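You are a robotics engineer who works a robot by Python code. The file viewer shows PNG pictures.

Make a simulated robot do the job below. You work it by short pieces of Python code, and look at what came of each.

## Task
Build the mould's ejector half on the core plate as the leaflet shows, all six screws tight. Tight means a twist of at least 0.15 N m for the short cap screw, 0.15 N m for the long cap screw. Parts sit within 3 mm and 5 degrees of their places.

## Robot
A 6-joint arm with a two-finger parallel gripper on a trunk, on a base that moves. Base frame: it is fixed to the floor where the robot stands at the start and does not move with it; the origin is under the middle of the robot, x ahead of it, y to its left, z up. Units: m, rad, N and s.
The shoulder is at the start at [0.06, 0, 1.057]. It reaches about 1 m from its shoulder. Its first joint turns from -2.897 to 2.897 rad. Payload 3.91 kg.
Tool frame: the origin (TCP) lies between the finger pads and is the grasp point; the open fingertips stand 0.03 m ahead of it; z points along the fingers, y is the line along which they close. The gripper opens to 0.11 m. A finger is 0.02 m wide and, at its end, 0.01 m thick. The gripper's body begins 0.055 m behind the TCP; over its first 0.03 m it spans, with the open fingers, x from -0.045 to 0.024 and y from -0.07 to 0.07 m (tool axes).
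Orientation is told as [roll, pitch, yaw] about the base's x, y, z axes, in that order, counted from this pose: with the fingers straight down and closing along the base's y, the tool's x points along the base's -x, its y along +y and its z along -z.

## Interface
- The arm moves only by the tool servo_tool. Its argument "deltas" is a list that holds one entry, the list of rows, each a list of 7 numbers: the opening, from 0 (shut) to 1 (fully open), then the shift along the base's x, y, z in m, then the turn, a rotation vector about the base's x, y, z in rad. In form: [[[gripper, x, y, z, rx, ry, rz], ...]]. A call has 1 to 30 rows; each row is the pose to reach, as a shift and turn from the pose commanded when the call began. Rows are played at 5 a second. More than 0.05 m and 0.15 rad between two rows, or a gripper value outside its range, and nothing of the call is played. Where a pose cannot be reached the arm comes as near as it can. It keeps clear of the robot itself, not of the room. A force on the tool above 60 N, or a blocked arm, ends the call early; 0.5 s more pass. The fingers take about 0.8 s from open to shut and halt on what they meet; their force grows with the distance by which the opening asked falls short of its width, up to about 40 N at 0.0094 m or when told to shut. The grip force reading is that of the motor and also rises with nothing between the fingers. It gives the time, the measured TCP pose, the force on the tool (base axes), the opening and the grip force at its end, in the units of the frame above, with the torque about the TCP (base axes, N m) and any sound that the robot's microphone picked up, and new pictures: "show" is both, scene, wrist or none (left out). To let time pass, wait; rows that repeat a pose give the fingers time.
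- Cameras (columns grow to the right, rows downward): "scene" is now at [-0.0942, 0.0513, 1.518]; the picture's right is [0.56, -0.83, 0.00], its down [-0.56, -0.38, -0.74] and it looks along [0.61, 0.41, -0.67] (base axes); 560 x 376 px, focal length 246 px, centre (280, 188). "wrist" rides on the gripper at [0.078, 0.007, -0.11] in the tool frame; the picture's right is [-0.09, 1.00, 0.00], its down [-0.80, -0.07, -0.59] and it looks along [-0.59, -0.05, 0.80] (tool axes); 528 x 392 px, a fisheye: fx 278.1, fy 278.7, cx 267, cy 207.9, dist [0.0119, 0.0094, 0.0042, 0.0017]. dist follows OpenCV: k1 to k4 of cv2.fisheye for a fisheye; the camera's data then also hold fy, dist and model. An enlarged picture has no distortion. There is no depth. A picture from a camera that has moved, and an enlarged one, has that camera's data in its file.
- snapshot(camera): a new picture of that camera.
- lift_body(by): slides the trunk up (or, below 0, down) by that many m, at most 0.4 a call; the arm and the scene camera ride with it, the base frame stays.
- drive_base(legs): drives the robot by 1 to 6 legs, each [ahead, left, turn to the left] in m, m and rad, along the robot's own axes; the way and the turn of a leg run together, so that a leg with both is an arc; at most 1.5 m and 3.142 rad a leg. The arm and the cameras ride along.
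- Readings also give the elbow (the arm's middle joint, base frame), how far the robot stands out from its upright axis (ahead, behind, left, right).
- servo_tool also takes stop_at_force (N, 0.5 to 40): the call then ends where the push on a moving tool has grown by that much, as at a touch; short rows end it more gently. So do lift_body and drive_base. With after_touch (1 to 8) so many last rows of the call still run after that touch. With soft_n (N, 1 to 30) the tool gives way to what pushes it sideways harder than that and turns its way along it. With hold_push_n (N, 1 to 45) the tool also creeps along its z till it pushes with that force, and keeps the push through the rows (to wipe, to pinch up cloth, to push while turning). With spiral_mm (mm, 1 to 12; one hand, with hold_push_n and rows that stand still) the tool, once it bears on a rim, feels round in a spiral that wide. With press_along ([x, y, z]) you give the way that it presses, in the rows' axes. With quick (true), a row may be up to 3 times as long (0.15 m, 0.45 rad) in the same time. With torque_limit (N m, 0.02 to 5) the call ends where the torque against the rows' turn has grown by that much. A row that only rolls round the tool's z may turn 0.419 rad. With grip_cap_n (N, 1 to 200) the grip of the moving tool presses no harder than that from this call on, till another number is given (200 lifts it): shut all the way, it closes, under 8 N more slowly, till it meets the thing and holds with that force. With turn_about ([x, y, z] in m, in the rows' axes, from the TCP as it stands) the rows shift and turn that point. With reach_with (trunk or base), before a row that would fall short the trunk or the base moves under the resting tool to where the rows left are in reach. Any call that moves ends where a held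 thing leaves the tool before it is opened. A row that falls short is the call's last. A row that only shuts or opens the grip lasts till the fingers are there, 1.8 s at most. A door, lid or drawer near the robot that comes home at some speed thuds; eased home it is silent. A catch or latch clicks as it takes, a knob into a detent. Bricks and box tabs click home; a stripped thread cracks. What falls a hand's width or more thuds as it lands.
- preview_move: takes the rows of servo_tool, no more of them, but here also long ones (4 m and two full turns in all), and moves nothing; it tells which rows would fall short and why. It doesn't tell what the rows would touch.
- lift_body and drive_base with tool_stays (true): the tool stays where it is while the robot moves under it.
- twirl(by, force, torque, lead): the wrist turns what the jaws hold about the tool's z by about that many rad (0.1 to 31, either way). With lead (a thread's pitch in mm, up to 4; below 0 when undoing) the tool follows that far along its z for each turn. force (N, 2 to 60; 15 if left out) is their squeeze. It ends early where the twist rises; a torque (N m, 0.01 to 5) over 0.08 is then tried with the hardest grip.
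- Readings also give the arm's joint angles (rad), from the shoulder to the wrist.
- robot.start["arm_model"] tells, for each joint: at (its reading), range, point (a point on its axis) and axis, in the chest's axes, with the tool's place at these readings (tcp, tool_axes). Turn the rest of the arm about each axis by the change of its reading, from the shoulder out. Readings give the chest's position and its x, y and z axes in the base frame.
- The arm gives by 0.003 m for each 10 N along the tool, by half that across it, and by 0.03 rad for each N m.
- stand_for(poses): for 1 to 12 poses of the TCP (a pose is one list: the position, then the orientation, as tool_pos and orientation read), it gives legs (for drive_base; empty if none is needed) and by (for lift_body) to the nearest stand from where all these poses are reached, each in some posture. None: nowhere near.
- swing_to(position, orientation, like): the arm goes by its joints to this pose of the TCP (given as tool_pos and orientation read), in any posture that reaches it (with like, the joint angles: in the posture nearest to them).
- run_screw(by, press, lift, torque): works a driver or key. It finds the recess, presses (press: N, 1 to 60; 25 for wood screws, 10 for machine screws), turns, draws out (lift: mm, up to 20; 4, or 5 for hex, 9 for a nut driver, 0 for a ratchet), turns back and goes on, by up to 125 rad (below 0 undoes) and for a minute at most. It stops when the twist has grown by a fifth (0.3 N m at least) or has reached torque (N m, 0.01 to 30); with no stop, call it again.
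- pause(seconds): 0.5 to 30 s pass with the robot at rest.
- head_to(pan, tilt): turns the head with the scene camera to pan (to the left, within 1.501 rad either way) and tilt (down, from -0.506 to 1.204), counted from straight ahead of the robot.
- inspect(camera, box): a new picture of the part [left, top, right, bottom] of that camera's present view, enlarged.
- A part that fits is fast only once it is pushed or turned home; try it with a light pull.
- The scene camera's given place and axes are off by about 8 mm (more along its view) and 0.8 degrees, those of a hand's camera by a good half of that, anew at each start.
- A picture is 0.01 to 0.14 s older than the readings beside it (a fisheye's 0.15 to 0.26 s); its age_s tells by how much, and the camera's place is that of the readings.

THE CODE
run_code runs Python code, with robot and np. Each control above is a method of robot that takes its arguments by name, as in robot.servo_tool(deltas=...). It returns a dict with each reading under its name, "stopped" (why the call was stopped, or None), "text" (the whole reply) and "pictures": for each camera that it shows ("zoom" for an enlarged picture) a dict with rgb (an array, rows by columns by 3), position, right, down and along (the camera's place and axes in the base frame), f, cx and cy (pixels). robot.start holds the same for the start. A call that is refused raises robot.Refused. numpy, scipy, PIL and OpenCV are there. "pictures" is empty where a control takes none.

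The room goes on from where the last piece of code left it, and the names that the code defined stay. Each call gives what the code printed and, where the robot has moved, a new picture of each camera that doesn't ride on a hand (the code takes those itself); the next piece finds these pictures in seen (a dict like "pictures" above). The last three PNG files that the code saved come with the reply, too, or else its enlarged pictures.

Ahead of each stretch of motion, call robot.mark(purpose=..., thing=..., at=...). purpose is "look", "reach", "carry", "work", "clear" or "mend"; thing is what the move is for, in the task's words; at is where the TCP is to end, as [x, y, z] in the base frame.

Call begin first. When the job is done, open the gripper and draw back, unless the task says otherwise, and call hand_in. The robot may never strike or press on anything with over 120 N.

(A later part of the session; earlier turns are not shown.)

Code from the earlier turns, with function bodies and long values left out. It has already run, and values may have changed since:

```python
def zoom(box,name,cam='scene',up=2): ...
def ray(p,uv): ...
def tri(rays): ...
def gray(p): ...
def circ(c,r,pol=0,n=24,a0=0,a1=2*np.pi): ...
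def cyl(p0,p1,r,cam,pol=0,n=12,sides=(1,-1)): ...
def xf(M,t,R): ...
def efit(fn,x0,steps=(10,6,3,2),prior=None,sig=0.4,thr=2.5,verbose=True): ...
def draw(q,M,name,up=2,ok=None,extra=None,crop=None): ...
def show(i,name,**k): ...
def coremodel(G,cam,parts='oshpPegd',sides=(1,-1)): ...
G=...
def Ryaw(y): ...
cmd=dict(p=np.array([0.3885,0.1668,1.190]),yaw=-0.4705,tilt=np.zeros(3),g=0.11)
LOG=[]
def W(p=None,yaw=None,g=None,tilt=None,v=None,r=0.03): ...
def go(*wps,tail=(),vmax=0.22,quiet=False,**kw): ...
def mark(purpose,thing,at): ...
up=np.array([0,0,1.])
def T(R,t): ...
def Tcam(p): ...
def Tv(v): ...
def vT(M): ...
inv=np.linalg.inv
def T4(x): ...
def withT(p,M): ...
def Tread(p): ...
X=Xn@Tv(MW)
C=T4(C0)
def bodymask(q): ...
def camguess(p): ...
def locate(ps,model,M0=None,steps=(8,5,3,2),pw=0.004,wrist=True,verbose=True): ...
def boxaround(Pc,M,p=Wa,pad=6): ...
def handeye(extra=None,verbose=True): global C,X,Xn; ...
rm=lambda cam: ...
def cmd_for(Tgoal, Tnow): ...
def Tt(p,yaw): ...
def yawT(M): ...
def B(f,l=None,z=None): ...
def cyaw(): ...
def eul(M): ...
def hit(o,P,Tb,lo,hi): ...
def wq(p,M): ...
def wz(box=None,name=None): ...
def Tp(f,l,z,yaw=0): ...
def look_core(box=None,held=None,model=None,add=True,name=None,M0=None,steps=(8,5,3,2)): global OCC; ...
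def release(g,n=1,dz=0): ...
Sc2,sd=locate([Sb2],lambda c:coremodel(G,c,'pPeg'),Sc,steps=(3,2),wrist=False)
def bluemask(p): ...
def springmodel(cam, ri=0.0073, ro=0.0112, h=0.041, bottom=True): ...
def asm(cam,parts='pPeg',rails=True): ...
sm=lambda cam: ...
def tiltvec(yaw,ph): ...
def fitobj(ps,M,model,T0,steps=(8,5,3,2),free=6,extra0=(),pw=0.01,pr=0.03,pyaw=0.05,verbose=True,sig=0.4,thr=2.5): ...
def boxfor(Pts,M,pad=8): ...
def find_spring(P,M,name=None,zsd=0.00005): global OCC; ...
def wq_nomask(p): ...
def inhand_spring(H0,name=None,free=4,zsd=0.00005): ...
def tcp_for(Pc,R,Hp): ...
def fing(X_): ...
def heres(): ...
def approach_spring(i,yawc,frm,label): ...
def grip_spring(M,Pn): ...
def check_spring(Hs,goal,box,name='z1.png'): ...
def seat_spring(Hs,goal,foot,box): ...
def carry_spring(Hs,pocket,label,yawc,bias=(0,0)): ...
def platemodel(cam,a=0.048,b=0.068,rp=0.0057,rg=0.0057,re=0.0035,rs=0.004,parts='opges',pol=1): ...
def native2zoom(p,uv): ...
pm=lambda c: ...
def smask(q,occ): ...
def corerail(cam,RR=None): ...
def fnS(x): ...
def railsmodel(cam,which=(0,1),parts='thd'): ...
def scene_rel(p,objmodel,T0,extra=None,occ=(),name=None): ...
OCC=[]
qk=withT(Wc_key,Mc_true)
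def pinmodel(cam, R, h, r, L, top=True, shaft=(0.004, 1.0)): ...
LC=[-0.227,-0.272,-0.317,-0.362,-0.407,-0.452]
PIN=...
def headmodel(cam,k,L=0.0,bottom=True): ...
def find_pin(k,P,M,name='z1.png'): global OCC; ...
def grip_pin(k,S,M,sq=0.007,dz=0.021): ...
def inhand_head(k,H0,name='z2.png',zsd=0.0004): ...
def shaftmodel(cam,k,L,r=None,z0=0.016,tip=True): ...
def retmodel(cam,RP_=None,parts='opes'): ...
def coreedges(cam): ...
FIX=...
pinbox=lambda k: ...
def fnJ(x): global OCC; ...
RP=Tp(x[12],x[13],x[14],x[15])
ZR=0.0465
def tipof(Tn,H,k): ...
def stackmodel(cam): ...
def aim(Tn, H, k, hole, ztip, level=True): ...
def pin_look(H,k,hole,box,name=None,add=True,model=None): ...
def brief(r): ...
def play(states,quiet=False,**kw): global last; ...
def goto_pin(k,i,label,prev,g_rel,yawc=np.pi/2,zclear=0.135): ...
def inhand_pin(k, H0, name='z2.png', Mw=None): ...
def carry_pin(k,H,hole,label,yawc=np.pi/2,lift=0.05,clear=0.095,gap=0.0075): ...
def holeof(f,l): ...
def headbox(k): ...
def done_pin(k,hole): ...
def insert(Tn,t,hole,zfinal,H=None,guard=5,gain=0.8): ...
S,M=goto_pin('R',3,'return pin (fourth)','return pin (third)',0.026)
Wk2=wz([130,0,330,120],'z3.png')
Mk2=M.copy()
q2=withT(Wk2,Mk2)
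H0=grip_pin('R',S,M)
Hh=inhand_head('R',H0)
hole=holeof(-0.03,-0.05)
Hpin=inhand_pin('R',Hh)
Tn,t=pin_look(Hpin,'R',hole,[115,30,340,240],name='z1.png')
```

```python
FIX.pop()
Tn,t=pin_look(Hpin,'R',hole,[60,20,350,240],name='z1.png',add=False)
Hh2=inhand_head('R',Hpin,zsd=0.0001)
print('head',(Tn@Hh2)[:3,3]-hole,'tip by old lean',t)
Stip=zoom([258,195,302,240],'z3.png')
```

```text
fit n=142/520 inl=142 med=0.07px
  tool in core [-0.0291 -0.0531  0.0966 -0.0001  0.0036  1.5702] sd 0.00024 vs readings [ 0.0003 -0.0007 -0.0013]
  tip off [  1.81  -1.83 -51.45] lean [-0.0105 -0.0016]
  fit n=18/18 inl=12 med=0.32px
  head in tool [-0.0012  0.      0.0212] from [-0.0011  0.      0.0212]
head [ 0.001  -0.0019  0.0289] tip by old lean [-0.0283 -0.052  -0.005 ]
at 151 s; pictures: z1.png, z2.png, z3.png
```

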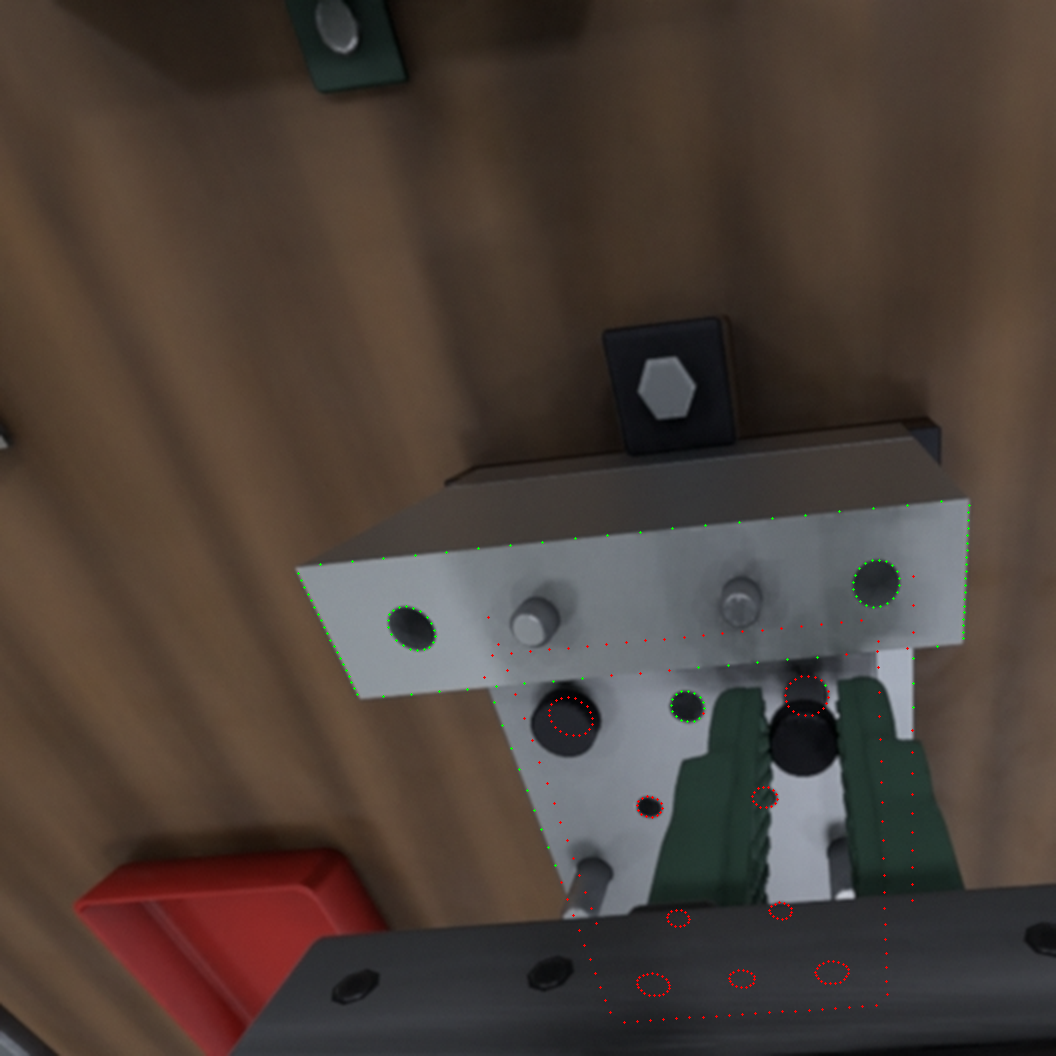

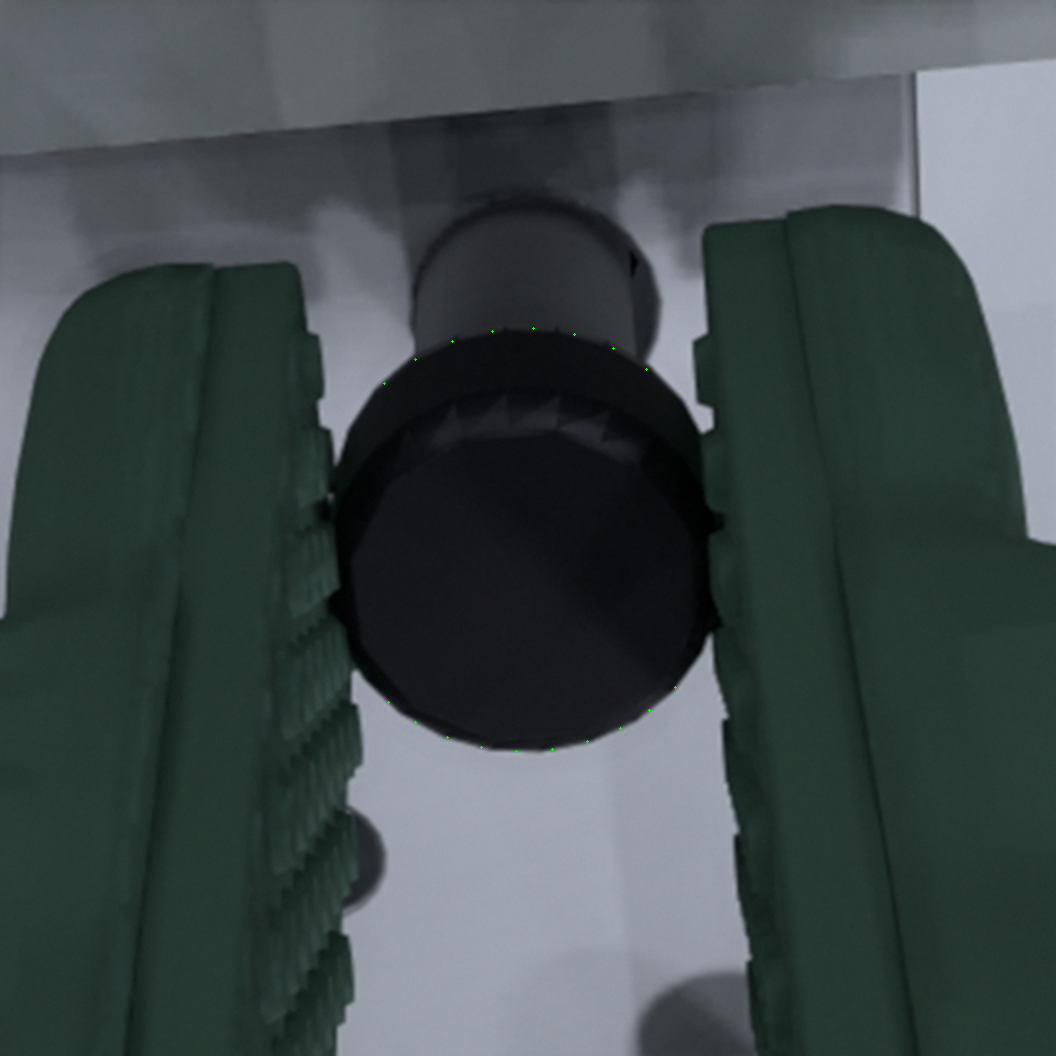

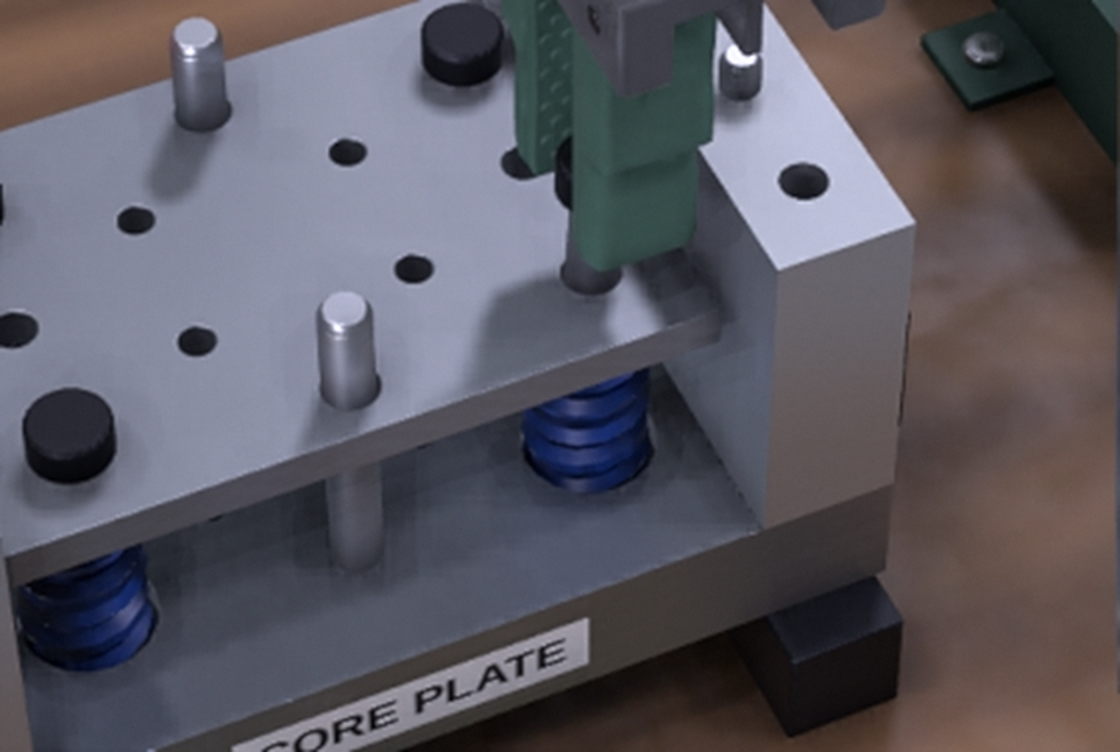

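```python
mark('mend','return pin (fourth)',B(hole+0.033*up))
go(W(cmd['p']+C[:3,:3]@np.array([-0.0011,0.0017,0.001])),vmax=0.02,tail=(None,))
Tn,t=pin_look(Hpin,'R',hole,[60,20,350,240],add=False)
Hh2=inhand_head('R',Hpin,zsd=0.0001)
print('head',(Tn@Hh2)[:3,3]-hole)
```

```text
t=151.3 pos [0.4594, 0.4155, 0.9979] ori [-0.001, 0.006, 2.112] F [0.5, -2.2, -0.3] M [-0.1, -0.05, 0.01] gap 0.0147 gf 24.1 | cmd [0.4581 0.4168 0.9991] 2.1146 stop:  {}
  fit n=145/520 inl=145 med=0.07px
  tool in core [-0.0296 -0.0523  0.0969 -0.0024  0.0075  1.5696] sd 0.00024 vs readings [-0.0008 -0.0009 -0.0009]
  tip off [  1.54  -1.43 -51.2 ] lean [-0.0127  0.0023]
  fit n=18/18 inl=12 med=0.28px
  head in tool [-0.0011 -0.      0.0212] from [-0.0011  0.      0.0212]
head [ 0.0006 -0.0012  0.0292]
at 151 s; pictures: scene, z2.png
```

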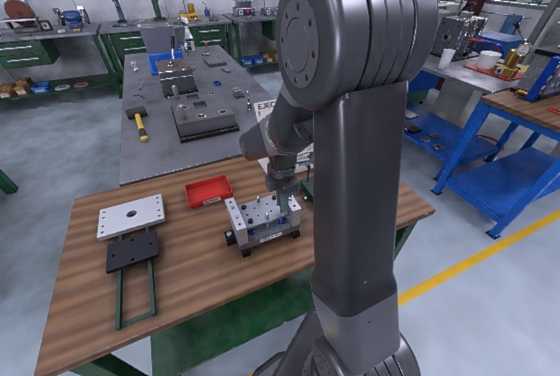

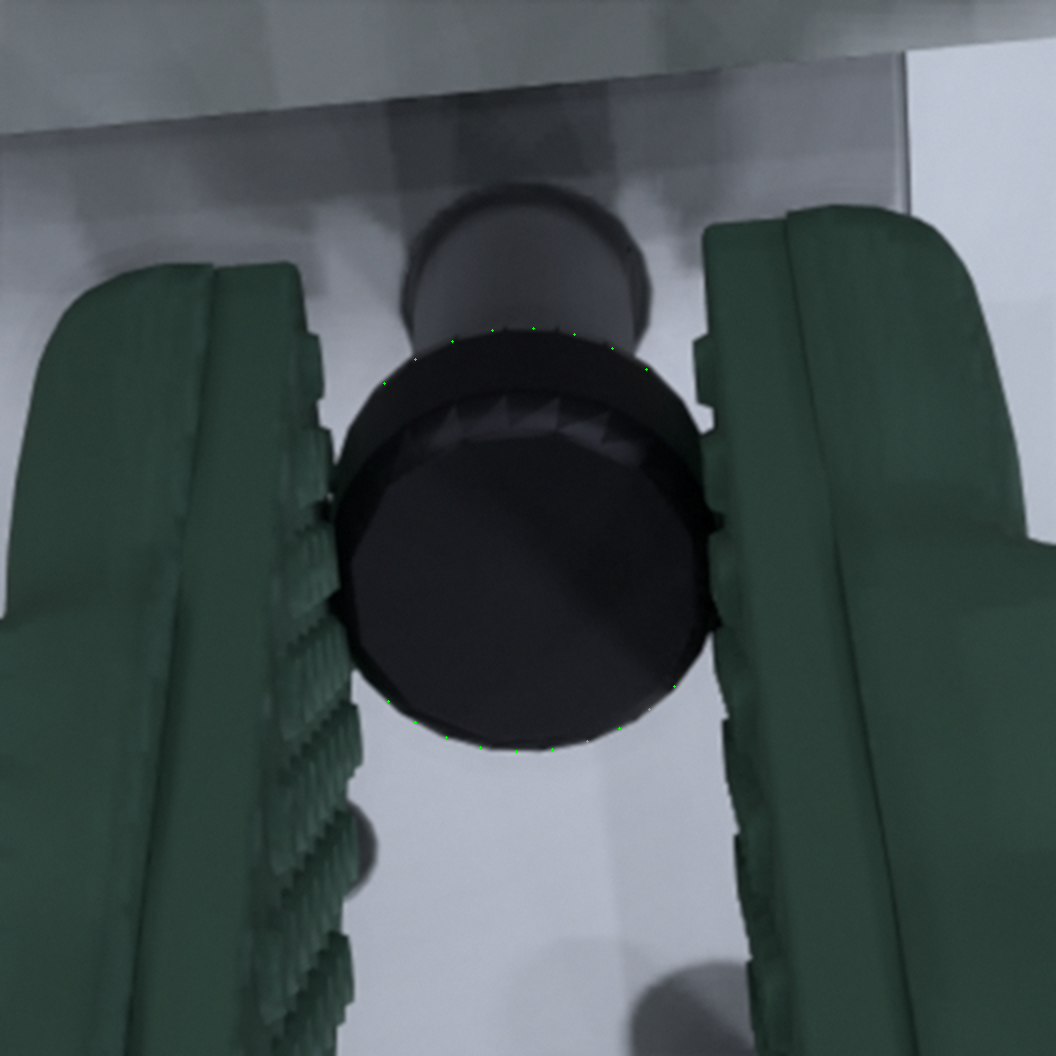

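```python
mark('carry','return pin (fourth)',B(hole+0.033*up))
p=cmd['p']+C[:3,:3]@np.array([-0.0001,-0.0007,0])
r=go(W(p-0.002*up,r=0),W(p-0.0185*up),vmax=0.015,stop_at_force=9)
print(done_pin('R',hole))
```

```text
STOPPED stopped in row 3: the force on the tool changed by as much as was asked; the commanded pose now lies on the row's line, as far along as the tool got
t=152.5 pos [0.4585, 0.4136, 0.9989] ori [-0.006, 0.006, 2.113] F [0.8, -1.7, 0.5] M [-0.06, 0.01, 0.0] gap 0.0147 gf 23.5 | cmd [0.4583 0.4165 0.9981] 2.1146 stop: stopped in row 3: the force on the tool changed by as much as was aske {}
  tool z over plate 0.052
False
at 152 s; pictures: scene
```

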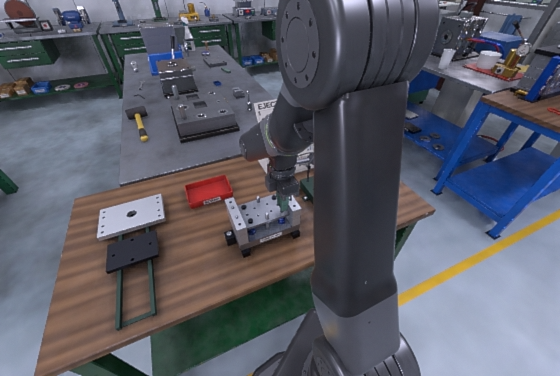

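```python
FIX.pop();mark('mend','return pin (fourth)',B(hole+0.055*up))
Rc=C[:3,:3]
go(W(cmd['p']+Rc@np.array([0.0006,-0.0003,0.004]),tilt=cmd['tilt']+Rc@np.array([0,0.013,0])),vmax=0.02,tail=(None,))
Tn,t=pin_look(Hpin,'R',hole,[60,20,350,240],add=False)
Hh2=inhand_head('R',Hpin,zsd=0.0001)
print('head',(Tn@Hh2)[:3,3]-hole)
Wz=wz([248,128,288,172],'z2.png')
q=withT(Wz,Tn@X);P_=Tn@Hpin
draw(q,circ(hole,0.0054,n=40),'z2.png',extra=xf(cyl((0,0,-0.008),(0,0,-0.034),0.005,(inv(P_)@Tn@X)[:3,3]),P_[:3,3],P_[:3,:3]))
Stip=zoom([268,200,298,236],'z3.png')
```

```text
t=153.1 pos [0.4599, 0.4152, 1.0027] ori [0.016, 0.004, 2.114] F [1.0, -0.8, 0.0] M [-0.09, -0.01, -0.01] gap 0.0147 gf 23.6 | cmd [0.4589 0.4166 1.0021] 2.1146 stop:  {}
  fit n=145/520 inl=145 med=0.09px
  tool in core [-0.0296 -0.052   0.0983  0.0058  0.006   1.5705] sd 0.00024 vs readings [-0.0012 -0.0005 -0.0035]
  tip off [  0.72  -0.94 -49.81] lean [-0.0045  0.0008]
  fit n=17/18 inl=13 med=0.23px
  head in tool [-0.0012  0.      0.0212] from [-0.0011  0.      0.0212]
head [ 0.0004 -0.0008  0.0306]
at 153 s; pictures: scene, z2.png, z3.png
```

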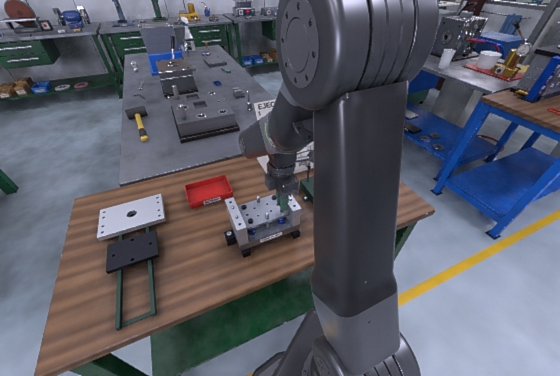

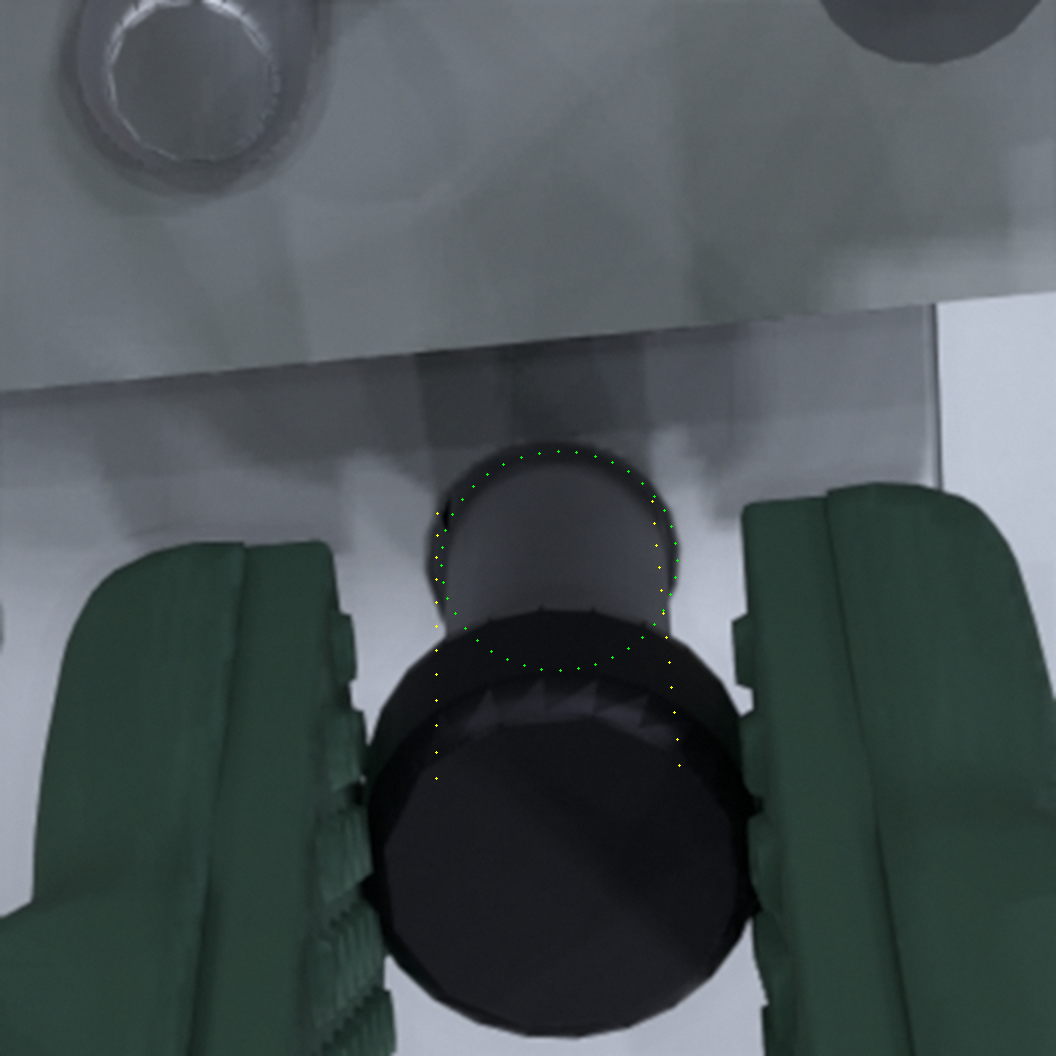

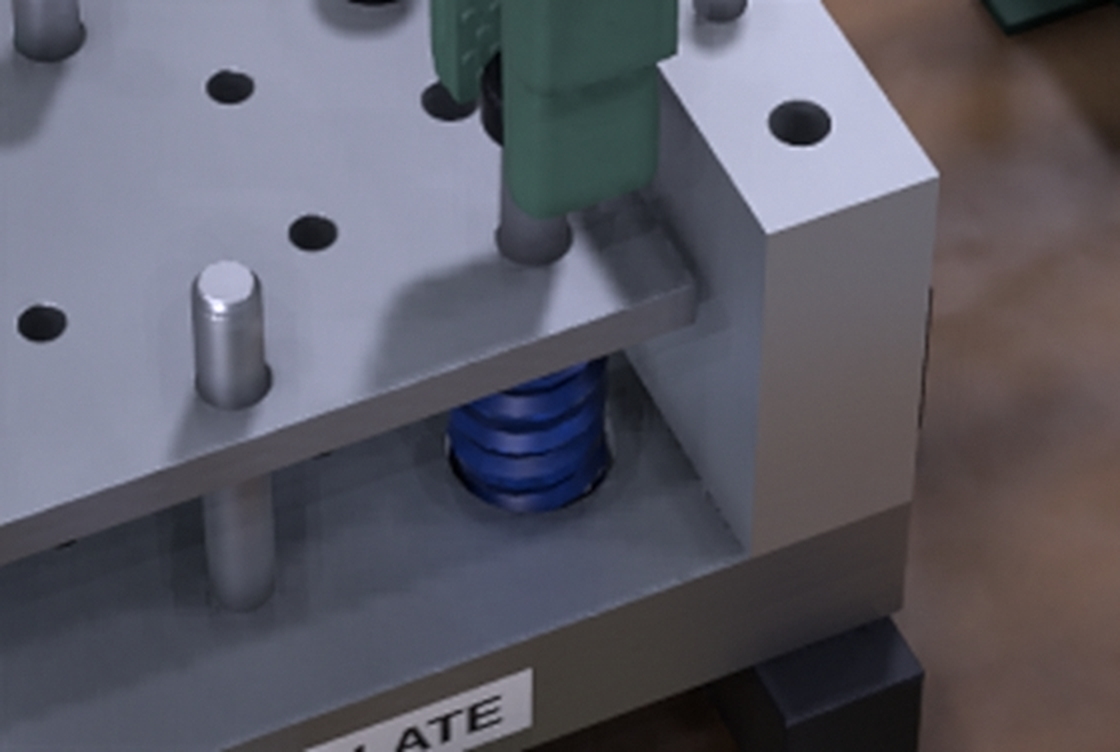

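```python
last=robot.pause(seconds=0.5);brief(last)
Tn,t=pin_look(Hpin,'R',hole,[60,20,350,240],add=False)
Hh2=inhand_head('R',Hpin,zsd=0.0001)
print('head',(Tn@Hh2)[:3,3]-hole)
Wz=wz([248,128,288,172],'z2.png')
q=withT(Wz,Tn@X);P_=Tn@Hpin
draw(q,circ(hole,0.0054,n=40),'z2.png',extra=xf(cyl((0,0,-0.008),(0,0,-0.036),0.005,(inv(P_)@Tn@X)[:3,3]),P_[:3,3],P_[:3,:3]))
```

```text
t=153.6 pos [0.4599, 0.4152, 1.0026] ori [0.016, 0.002, 2.114] F [0.2, -0.3, -1.1] M [-0.06, -0.03, 0.0] gap 0.0147 gf 23.6 | cmd [0.4589 0.4166 1.0021] 2.1146 stop:  {'mean force': [0.53, -0.69, -0.4]}
  fit n=148/520 inl=148 med=0.07px
  tool in core [-0.0291 -0.0517  0.1005  0.0144  0.0041  1.5707] sd 0.00024 vs readings [ 0.0003 -0.0003 -0.0012]
  tip off [  0.37  -0.51 -47.55] lean [ 0.004  -0.0011]
  fit n=17/18 inl=12 med=0.26px
  head in tool [-0.0011  0.      0.0212] from [-0.0011  0.      0.0212]
head [ 0.0007 -0.0006  0.0328]
at 154 s; pictures: scene, z2.png
```

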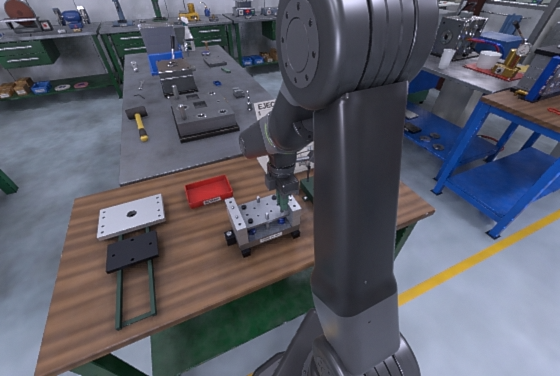

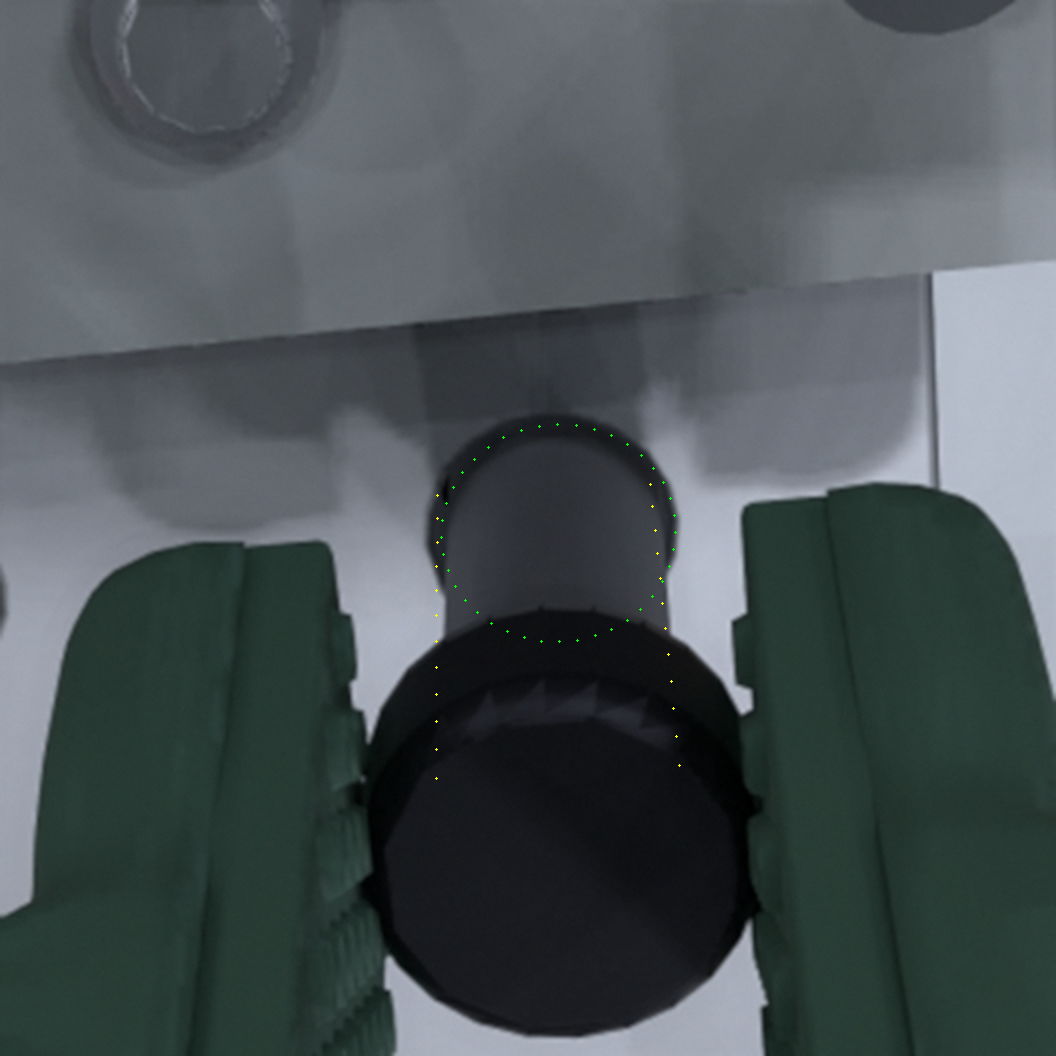

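```python
mark('carry','return pin (fourth)',B(hole+0.033*up))
p=cmd['p']+Rc@np.array([-0.0003,0.0001,0])
r=go(W(p-0.001*up,r=0),W(p-0.021*up),vmax=0.015,stop_at_force=7)
print(done_pin('R',hole))
```

```text
t=155.6 pos [0.4589, 0.4143, 0.9805] ori [0.01, -0.001, 2.113] F [0.5, 1.5, 0.7] M [0.13, -0.07, -0.02] gap 0.0147 gf 23.3 | cmd [0.4586 0.4165 0.9811] 2.1146 stop:  {}
  tool z over plate 0.0336
True
at 156 s; pictures: scene
```

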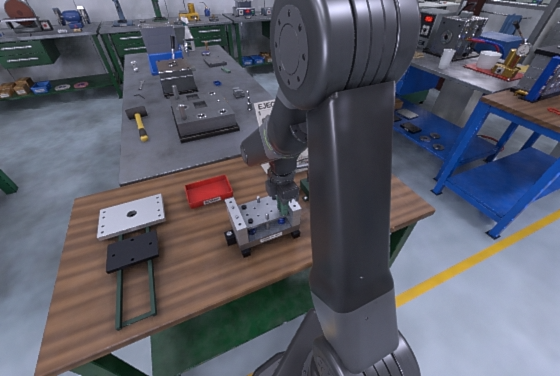

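```python
def carry_pin(k,H,hole,label,yawc=np.pi/2,lift=0.05,clear=0.095,gap=0.0075):
    d=PIN[k];ln=H[2,3]+d['h']+d['L'];yw=cyaw()+yawc;R=Ryaw(yw);off=R@np.r_[H[:2,3],0]
    mark('carry',label,B(hole+(0.033)*up));c0=cmd['p'].copy();zc=clear+ln
    go(W(c0+lift*up,v=0.08,r=0.01),W(np.r_[c0[:2],B(0,0,zc)[2]],r=0.04),W(B(hole[0],hole[1],zc)-off,yw,r=0.02),W(B(hole[0],hole[1],hole[2]+gap+0.004+ln)-off,r=0),W(B(hole[0],hole[1],hole[2]+gap+ln)-off,v=0.015),tail=(None,))
PIN['E'].update(L=0.0845)
S,M=goto_pin('E',0,'ejector pin (first)','return pin (fourth)',0.026)
assert np.linalg.norm(S[:2,3]-[0.02,LC[0]])<0.003
Sall=zoom([218,176,308,256],'z3.png')
H0=grip_pin('E',S,M);Hh=inhand_head('E',H0)
hole=holeof(0.016,0.021);carry_pin('E',Hh,hole,'ejector pin (first)',gap=0.009)
Hpin=inhand_pin('E',Hh);Tn,t=pin_look(Hpin,'E',hole,[170,0,380,190],name='z1.png')
```

```text
t=159.1 pos [0.592, 0.2876, 0.9987] ori [0.003, 0.005, 2.113] F [0.0, -0.1, 0.3] M [0.01, -0.01, 0.04] gap 0.0279 gf 0.1 | cmd [0.5921 0.2909 0.9973] 2.1146 stop:  {}
  fit n=57/58 inl=36 med=0.52px
  pin [ 0.0201 -0.2267  0.049   0.0036 -0.0011 -0.    ] vs expected [0.0001 0.0003 0.0001]
t=161.3 pos [0.5932, 0.2903, 0.9696] ori [-0.001, 0.006, 2.111] F [-0.2, 0.3, -0.1] M [-0.02, 0.03, -0.02] gap 0.0107 gf 20.5 | cmd [0.5925 0.2933 0.9693] 2.1146 stop:  {'mean force': [0.0, -0.27, 0.21]}
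  fit n=18/18 inl=10 med=0.61px
  head in tool [-0.0008 -0.0001  0.0202] from [-0.0008  0.0007  0.0202]
t=164.7 pos [0.4597, 0.4963, 1.0688] ori [0.001, 0.006, 2.111] F [-1.0, -0.6, -0.2] M [0.02, 0.01, 0.0] gap 0.0107 gf 20.9 | cmd [0.4607 0.5001 1.0686] 2.1146 stop:  {}
  fit n=57/58 inl=48 med=0.24px
  in hand: head [-0.0007 -0.0001  0.0202] lean [ 0.0024 -0.0047]
  fit n=266/520 inl=237 med=0.21px
  tool in core [0.0153 0.0179 0.1672 0.0023 0.0055 1.5701] sd 0.00015 vs readings [ 0.0019 -0.0003 -0.0007]
  tip off [-1.23 -2.59  7.98] lean [0.007  0.0032]
at 165 s; pictures: scene, z3.png, z2.png, z1.png
```

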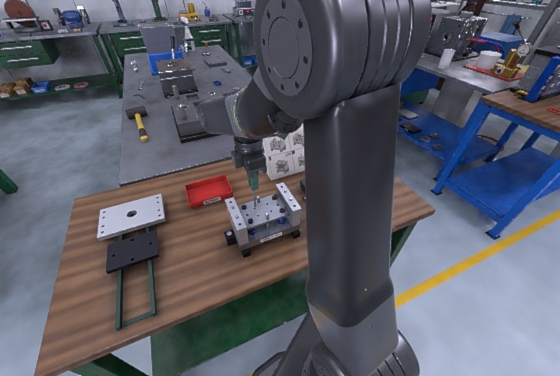

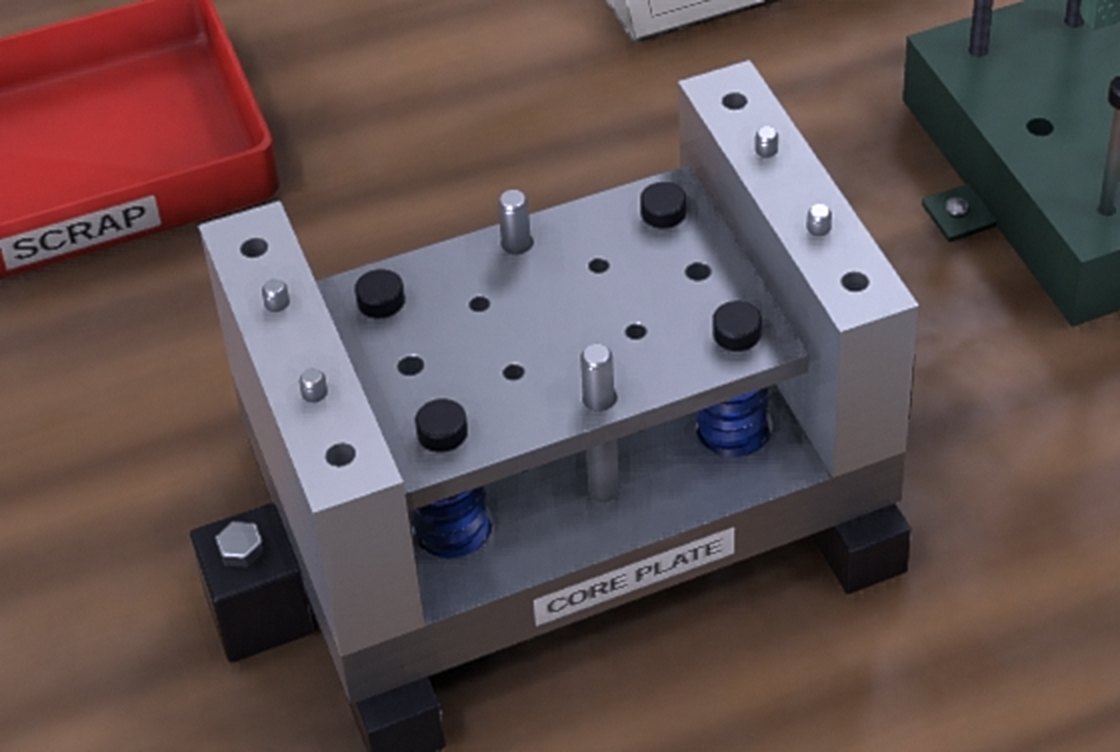

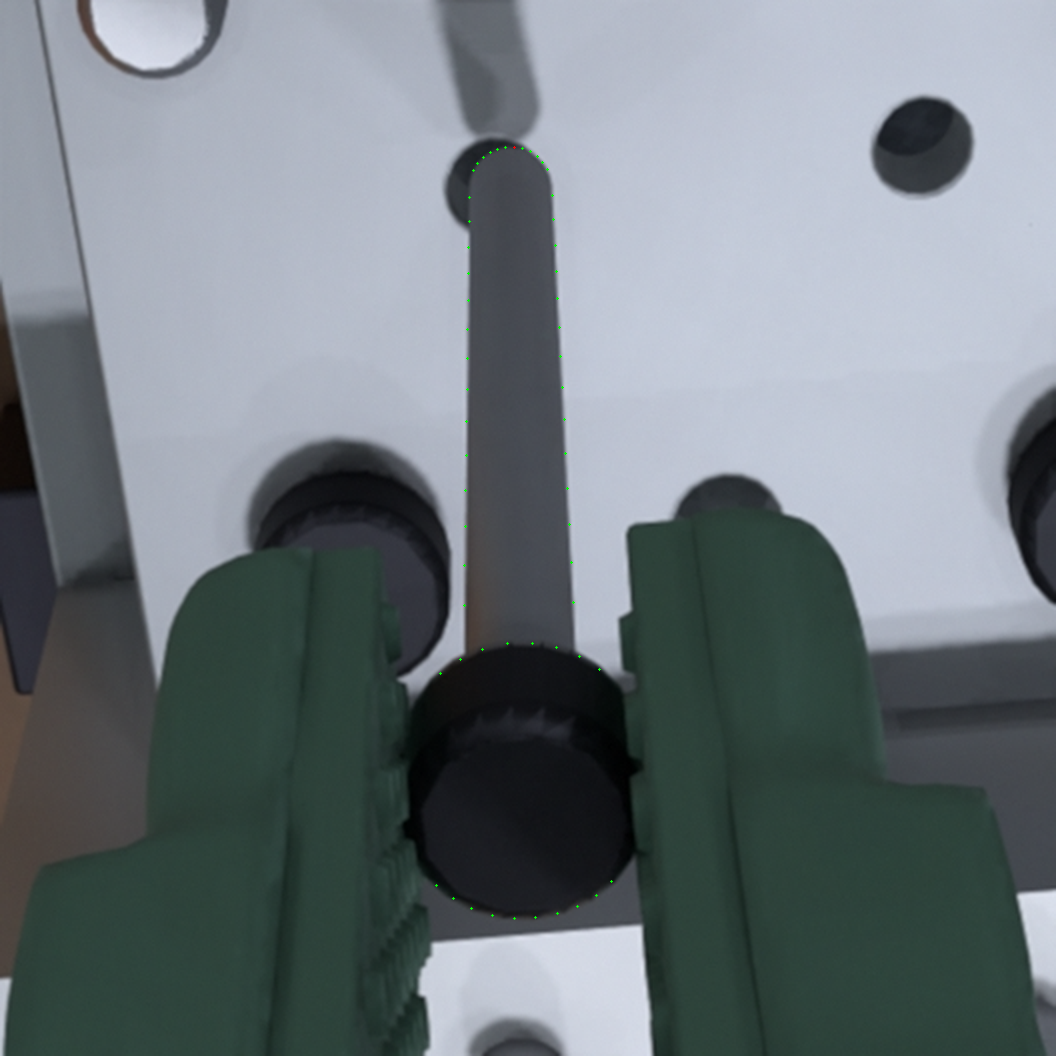

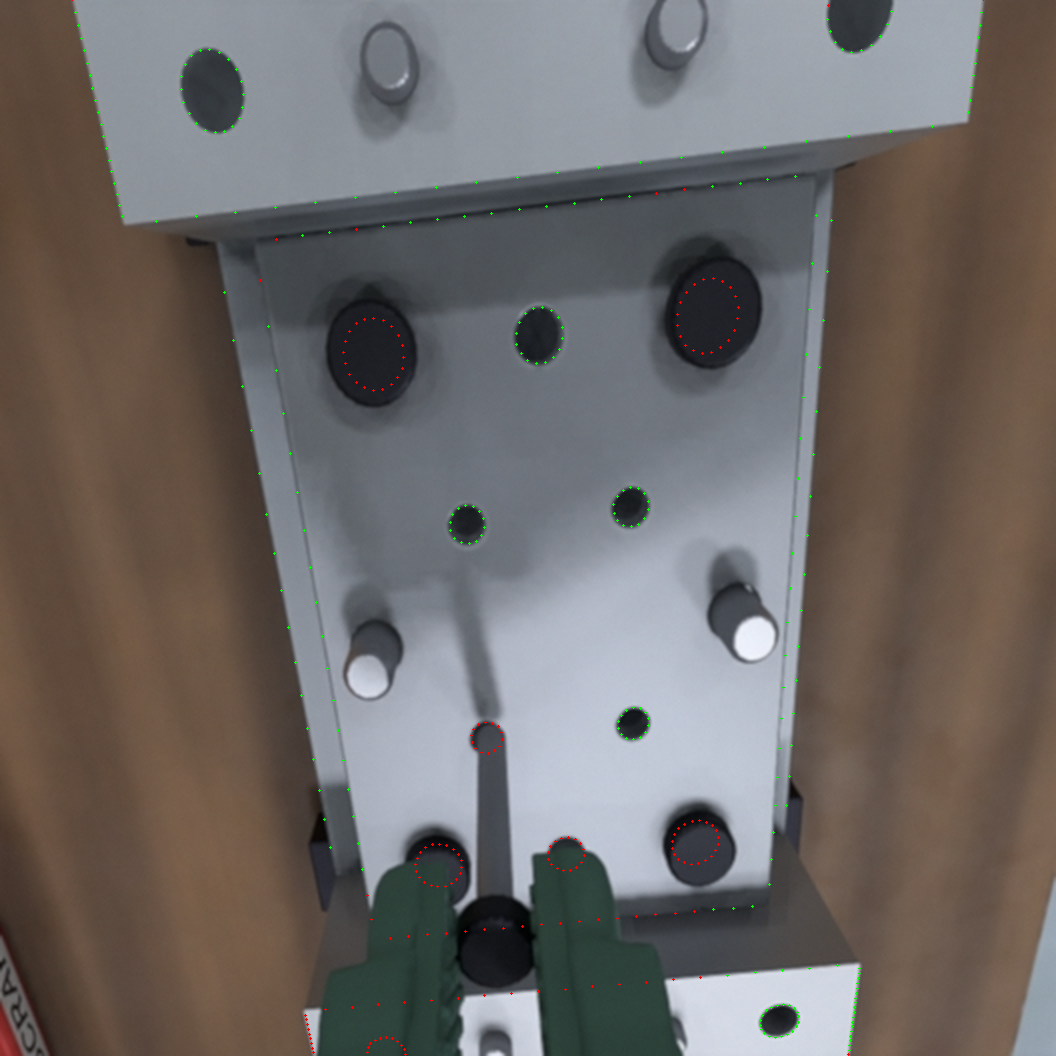

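```python
def joint_pin(k,H,Mw0,sbox,wbox,freeL=True,names=True,extra=None):
    global OCC
    Wbig=wz(wbox);cam=(inv(H)@X)[:3,3];d=PIN[k]
    Wtip=wq_nomask(wz(boxfor(xf(np.vstack([shaftmodel(cam,k,d['L']),headmodel(cam,k)]),H[:3,3],H[:3,:3]),X,12)))
    St=zoom(sbox,'t.png');Sm_=zoom([218,166,308,246],'t.png');gray(St);gray(Sm_)
    def fn(x):
        global OCC
        Mw=Mw0@Tv(x[:6]);Ms=Sc2@Tv(x[6:12]);Rp=Tp(x[12],x[13],x[14],x[15]);Pn=Mw@inv(X)@H@Tv(np.r_[x[16:21],0]);L,r=x[21],x[22]
        OCC=FIX+[(Pn,)+pinbox(k)];q1=wq(Wbig,Mw);q2=smask(withT(Sm_,Ms),OCC)
        cw=(inv(Pn)@Mw)[:3,3];cs=(inv(Pn)@Ms)[:3,3];hm=headmodel(cw,k)
        return [(q1,np.vstack([retmodel(Mw[:3,3],Rp),railsmodel(Mw[:3,3],parts='th'),coreedges(0)])),(q2,np.vstack([retmodel(Ms[:3,3],Rp),railsmodel(Ms[:3,3],parts='thv'),coreedges(0),coremodel(G,Ms[:3,3],'g')])),
            (withT(Wtip,Mw),xf(np.vstack([shaftmodel(cw,k,L,r),hm[10:20],hm[24:32]]),Pn[:3,3],Pn[:3,:3])),(withT(St,Ms),xf(shaftmodel(cs,k,L,r,z0=0.012),Pn[:3,3],Pn[:3,:3]))]
    x0=np.r_[np.zeros(12),RP[:3,3],yawT(RP),np.zeros(5),d['L'],d['r']]
    x=efit(fn,x0,steps=(8,5,3,2),prior=lambda x:np.r_[x[:3]/0.002,x[3:6]/0.003,x[6:9]/0.001,x[9:12]/0.003,x[16:18]/0.001,x[18]/0.0005,x[19:21]/0.03],thr=1.5)
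    if names:show(3,'z3.png')
    Mw=Mw0@Tv(x[:6]);Hn=H@Tv(np.r_[x[16:21],0]);print('  retainer',x[12:16],'L,r',x[21:],'dH',x[16:21])
    return Mw@inv(X),Hn,x
Tn,Hpin,x=joint_pin('E',Hpin,Tn@X,[236,165,280,222],[170,0,380,190])
PIN['E'].update(L=x[21],r=x[22]);RP=Tp(x[12],x[13],x[14],x[15]);hole=holeof(0.016,0.021);print(tipof(Tn,Hpin,'E')-hole,(Tn@Hpin)[:2,2])
def resync(n=4):
    e=np.mean([np.array(r_['tool_pos'])-c_['p'] for c_,r_ in LOG[-n:]],0);e[2]=0;cmd['p']=cmd['p']+e
    for c_,r_ in LOG[-n:]:c_['p']=c_['p']+e
    print('resync',e)
resync(3)
def fine(Tn,H,k,hole,gap,level=True):
    p,yw,tl=aim(Tn,H,k,hole,hole[2]+gap,level);return go(W(p,tilt=tl),vmax=0.02,tail=(None,None))
fine(Tn,Hpin,'E',hole,0.003)
Tn,t=pin_look(Hpin,'E',hole,[170,0,380,190])
```

```text
fit n=825/1274 inl=777 med=0.19px
  retainer [-0.0002 -0.0002  0.0468  0.0022] L,r [0.0848 0.003 ] dH [-0.     -0.0003  0.0005  0.0018  0.0001]
[-0.0012 -0.0028  0.0083] [0.0069 0.0004]
resync [-0.0001 -0.0034  0.    ]
t=165.6 pos [0.459, 0.4989, 1.0621] ori [-0.01, 0.003, 2.114] F [-0.6, -1.1, -0.1] M [-0.01, 0.0, -0.02] gap 0.0107 gf 21.1 | cmd [0.4595 0.4994 1.0634] 2.1146 stop:  {'mean force': [0.27, -0.02, 0.0]}
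  fit n=253/520 inl=218 med=0.18px
  tool in core [ 0.0149  0.0209  0.1611 -0.0077 -0.0001  1.5699] sd 0.00015 vs readings [ 0.0006 -0.0006 -0.0014]
  tip off [-0.53  0.78  2.07] lean [-0.0029 -0.0042]
at 166 s; pictures: scene, t.png, z3.png
```

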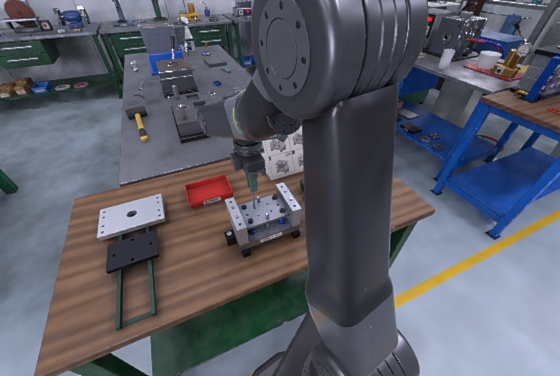

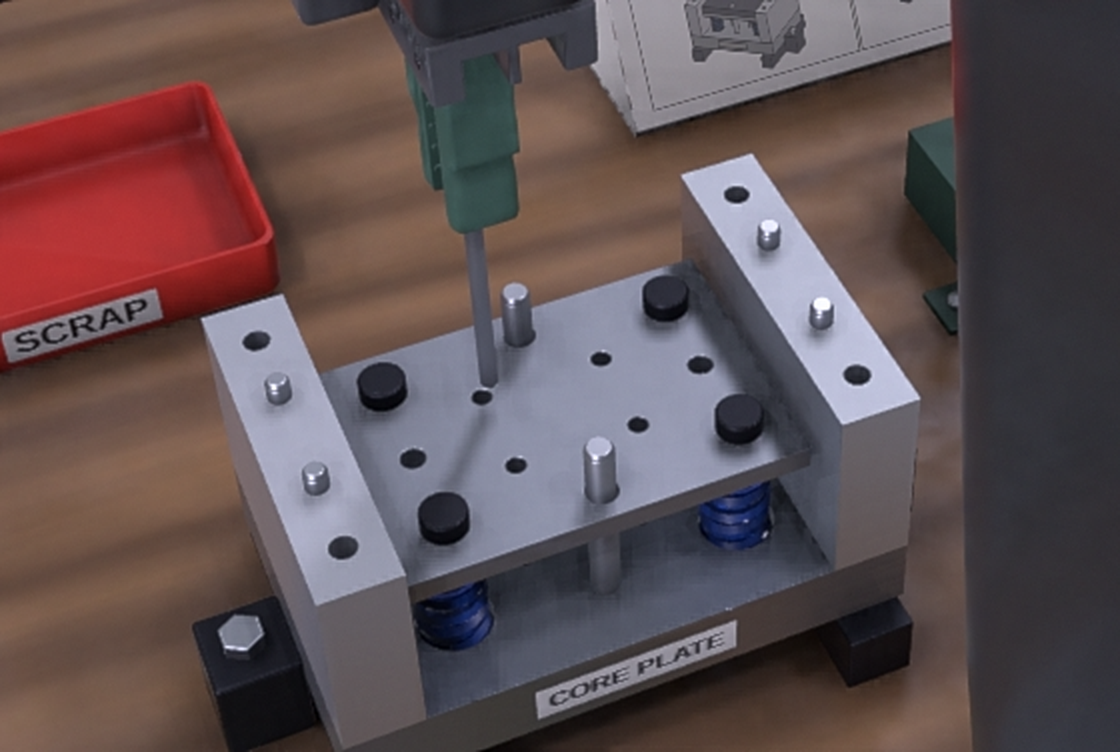

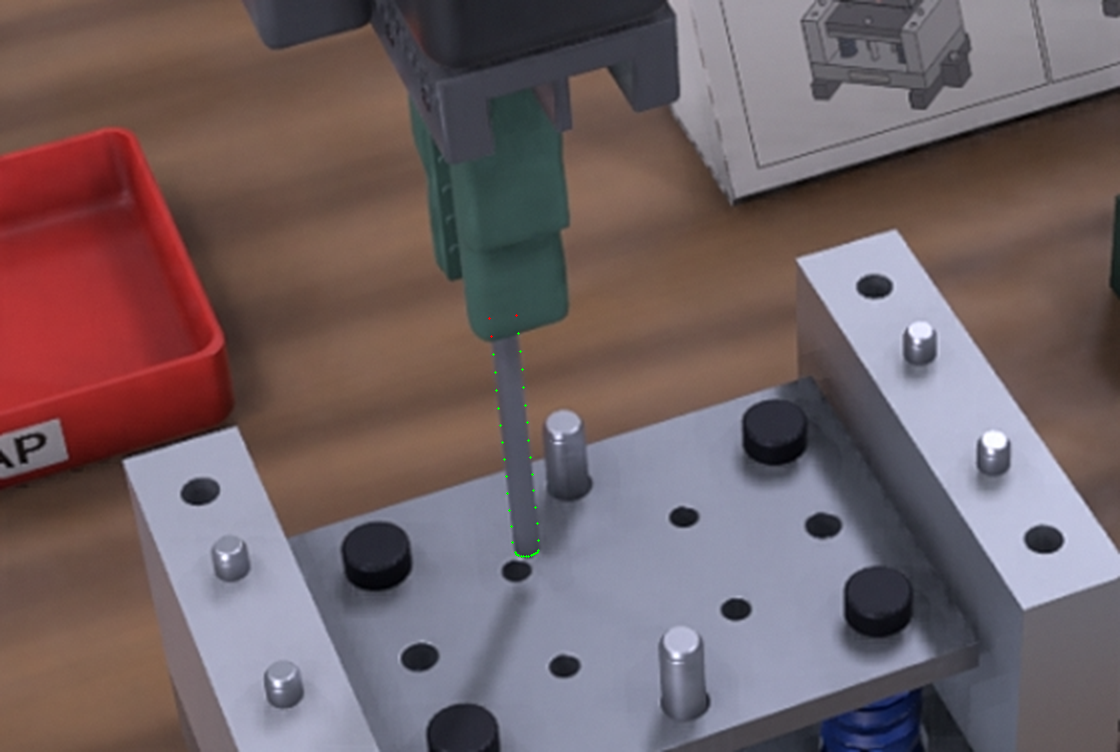

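```python
ZR=0.0467
def down_to(Tn,t,target,ztip,guard=4,gain=0.8,tail=(None,),v=0.0245,lead=0.0005):
    d=C[:3,:3]@np.r_[(target[:2]-t[:2])*gain,0];p=cmd['p']+d;dz=t[2]-ztip
    return go(W(p-lead*up,r=0,v=0.006),W(p-(dz-0.002)*up,r=0),W(p-dz*up,v=0.01),vmax=v,stop_at_force=guard,tail=tail)
r=down_to(Tn,t,hole,0.004)
low=np.array([0.016,0.021,0])
Tn,t=pin_look(Hpin,'E',low,[150,0,400,220],name='z1.png',add=False)
```

```text
t=168.2 pos [0.4591, 0.4992, 1.0185] ori [-0.01, 0.003, 2.114] F [0.4, -0.2, -0.3] M [0.01, -0.03, -0.01] gap 0.0107 gf 21.0 | cmd [0.4602 0.499  1.0188] 2.1146 stop:  {}
  fit n=195/520 inl=171 med=0.19px
  tool in core [ 0.0152  0.0203  0.1177 -0.0102 -0.0021  1.5709] sd 0.00016 vs readings [ 0.0006 -0.0009 -0.0008]
  tip off [-0.03  0.35  5.22] lean [-0.0054 -0.0062]
at 168 s; pictures: scene, z1.png
```

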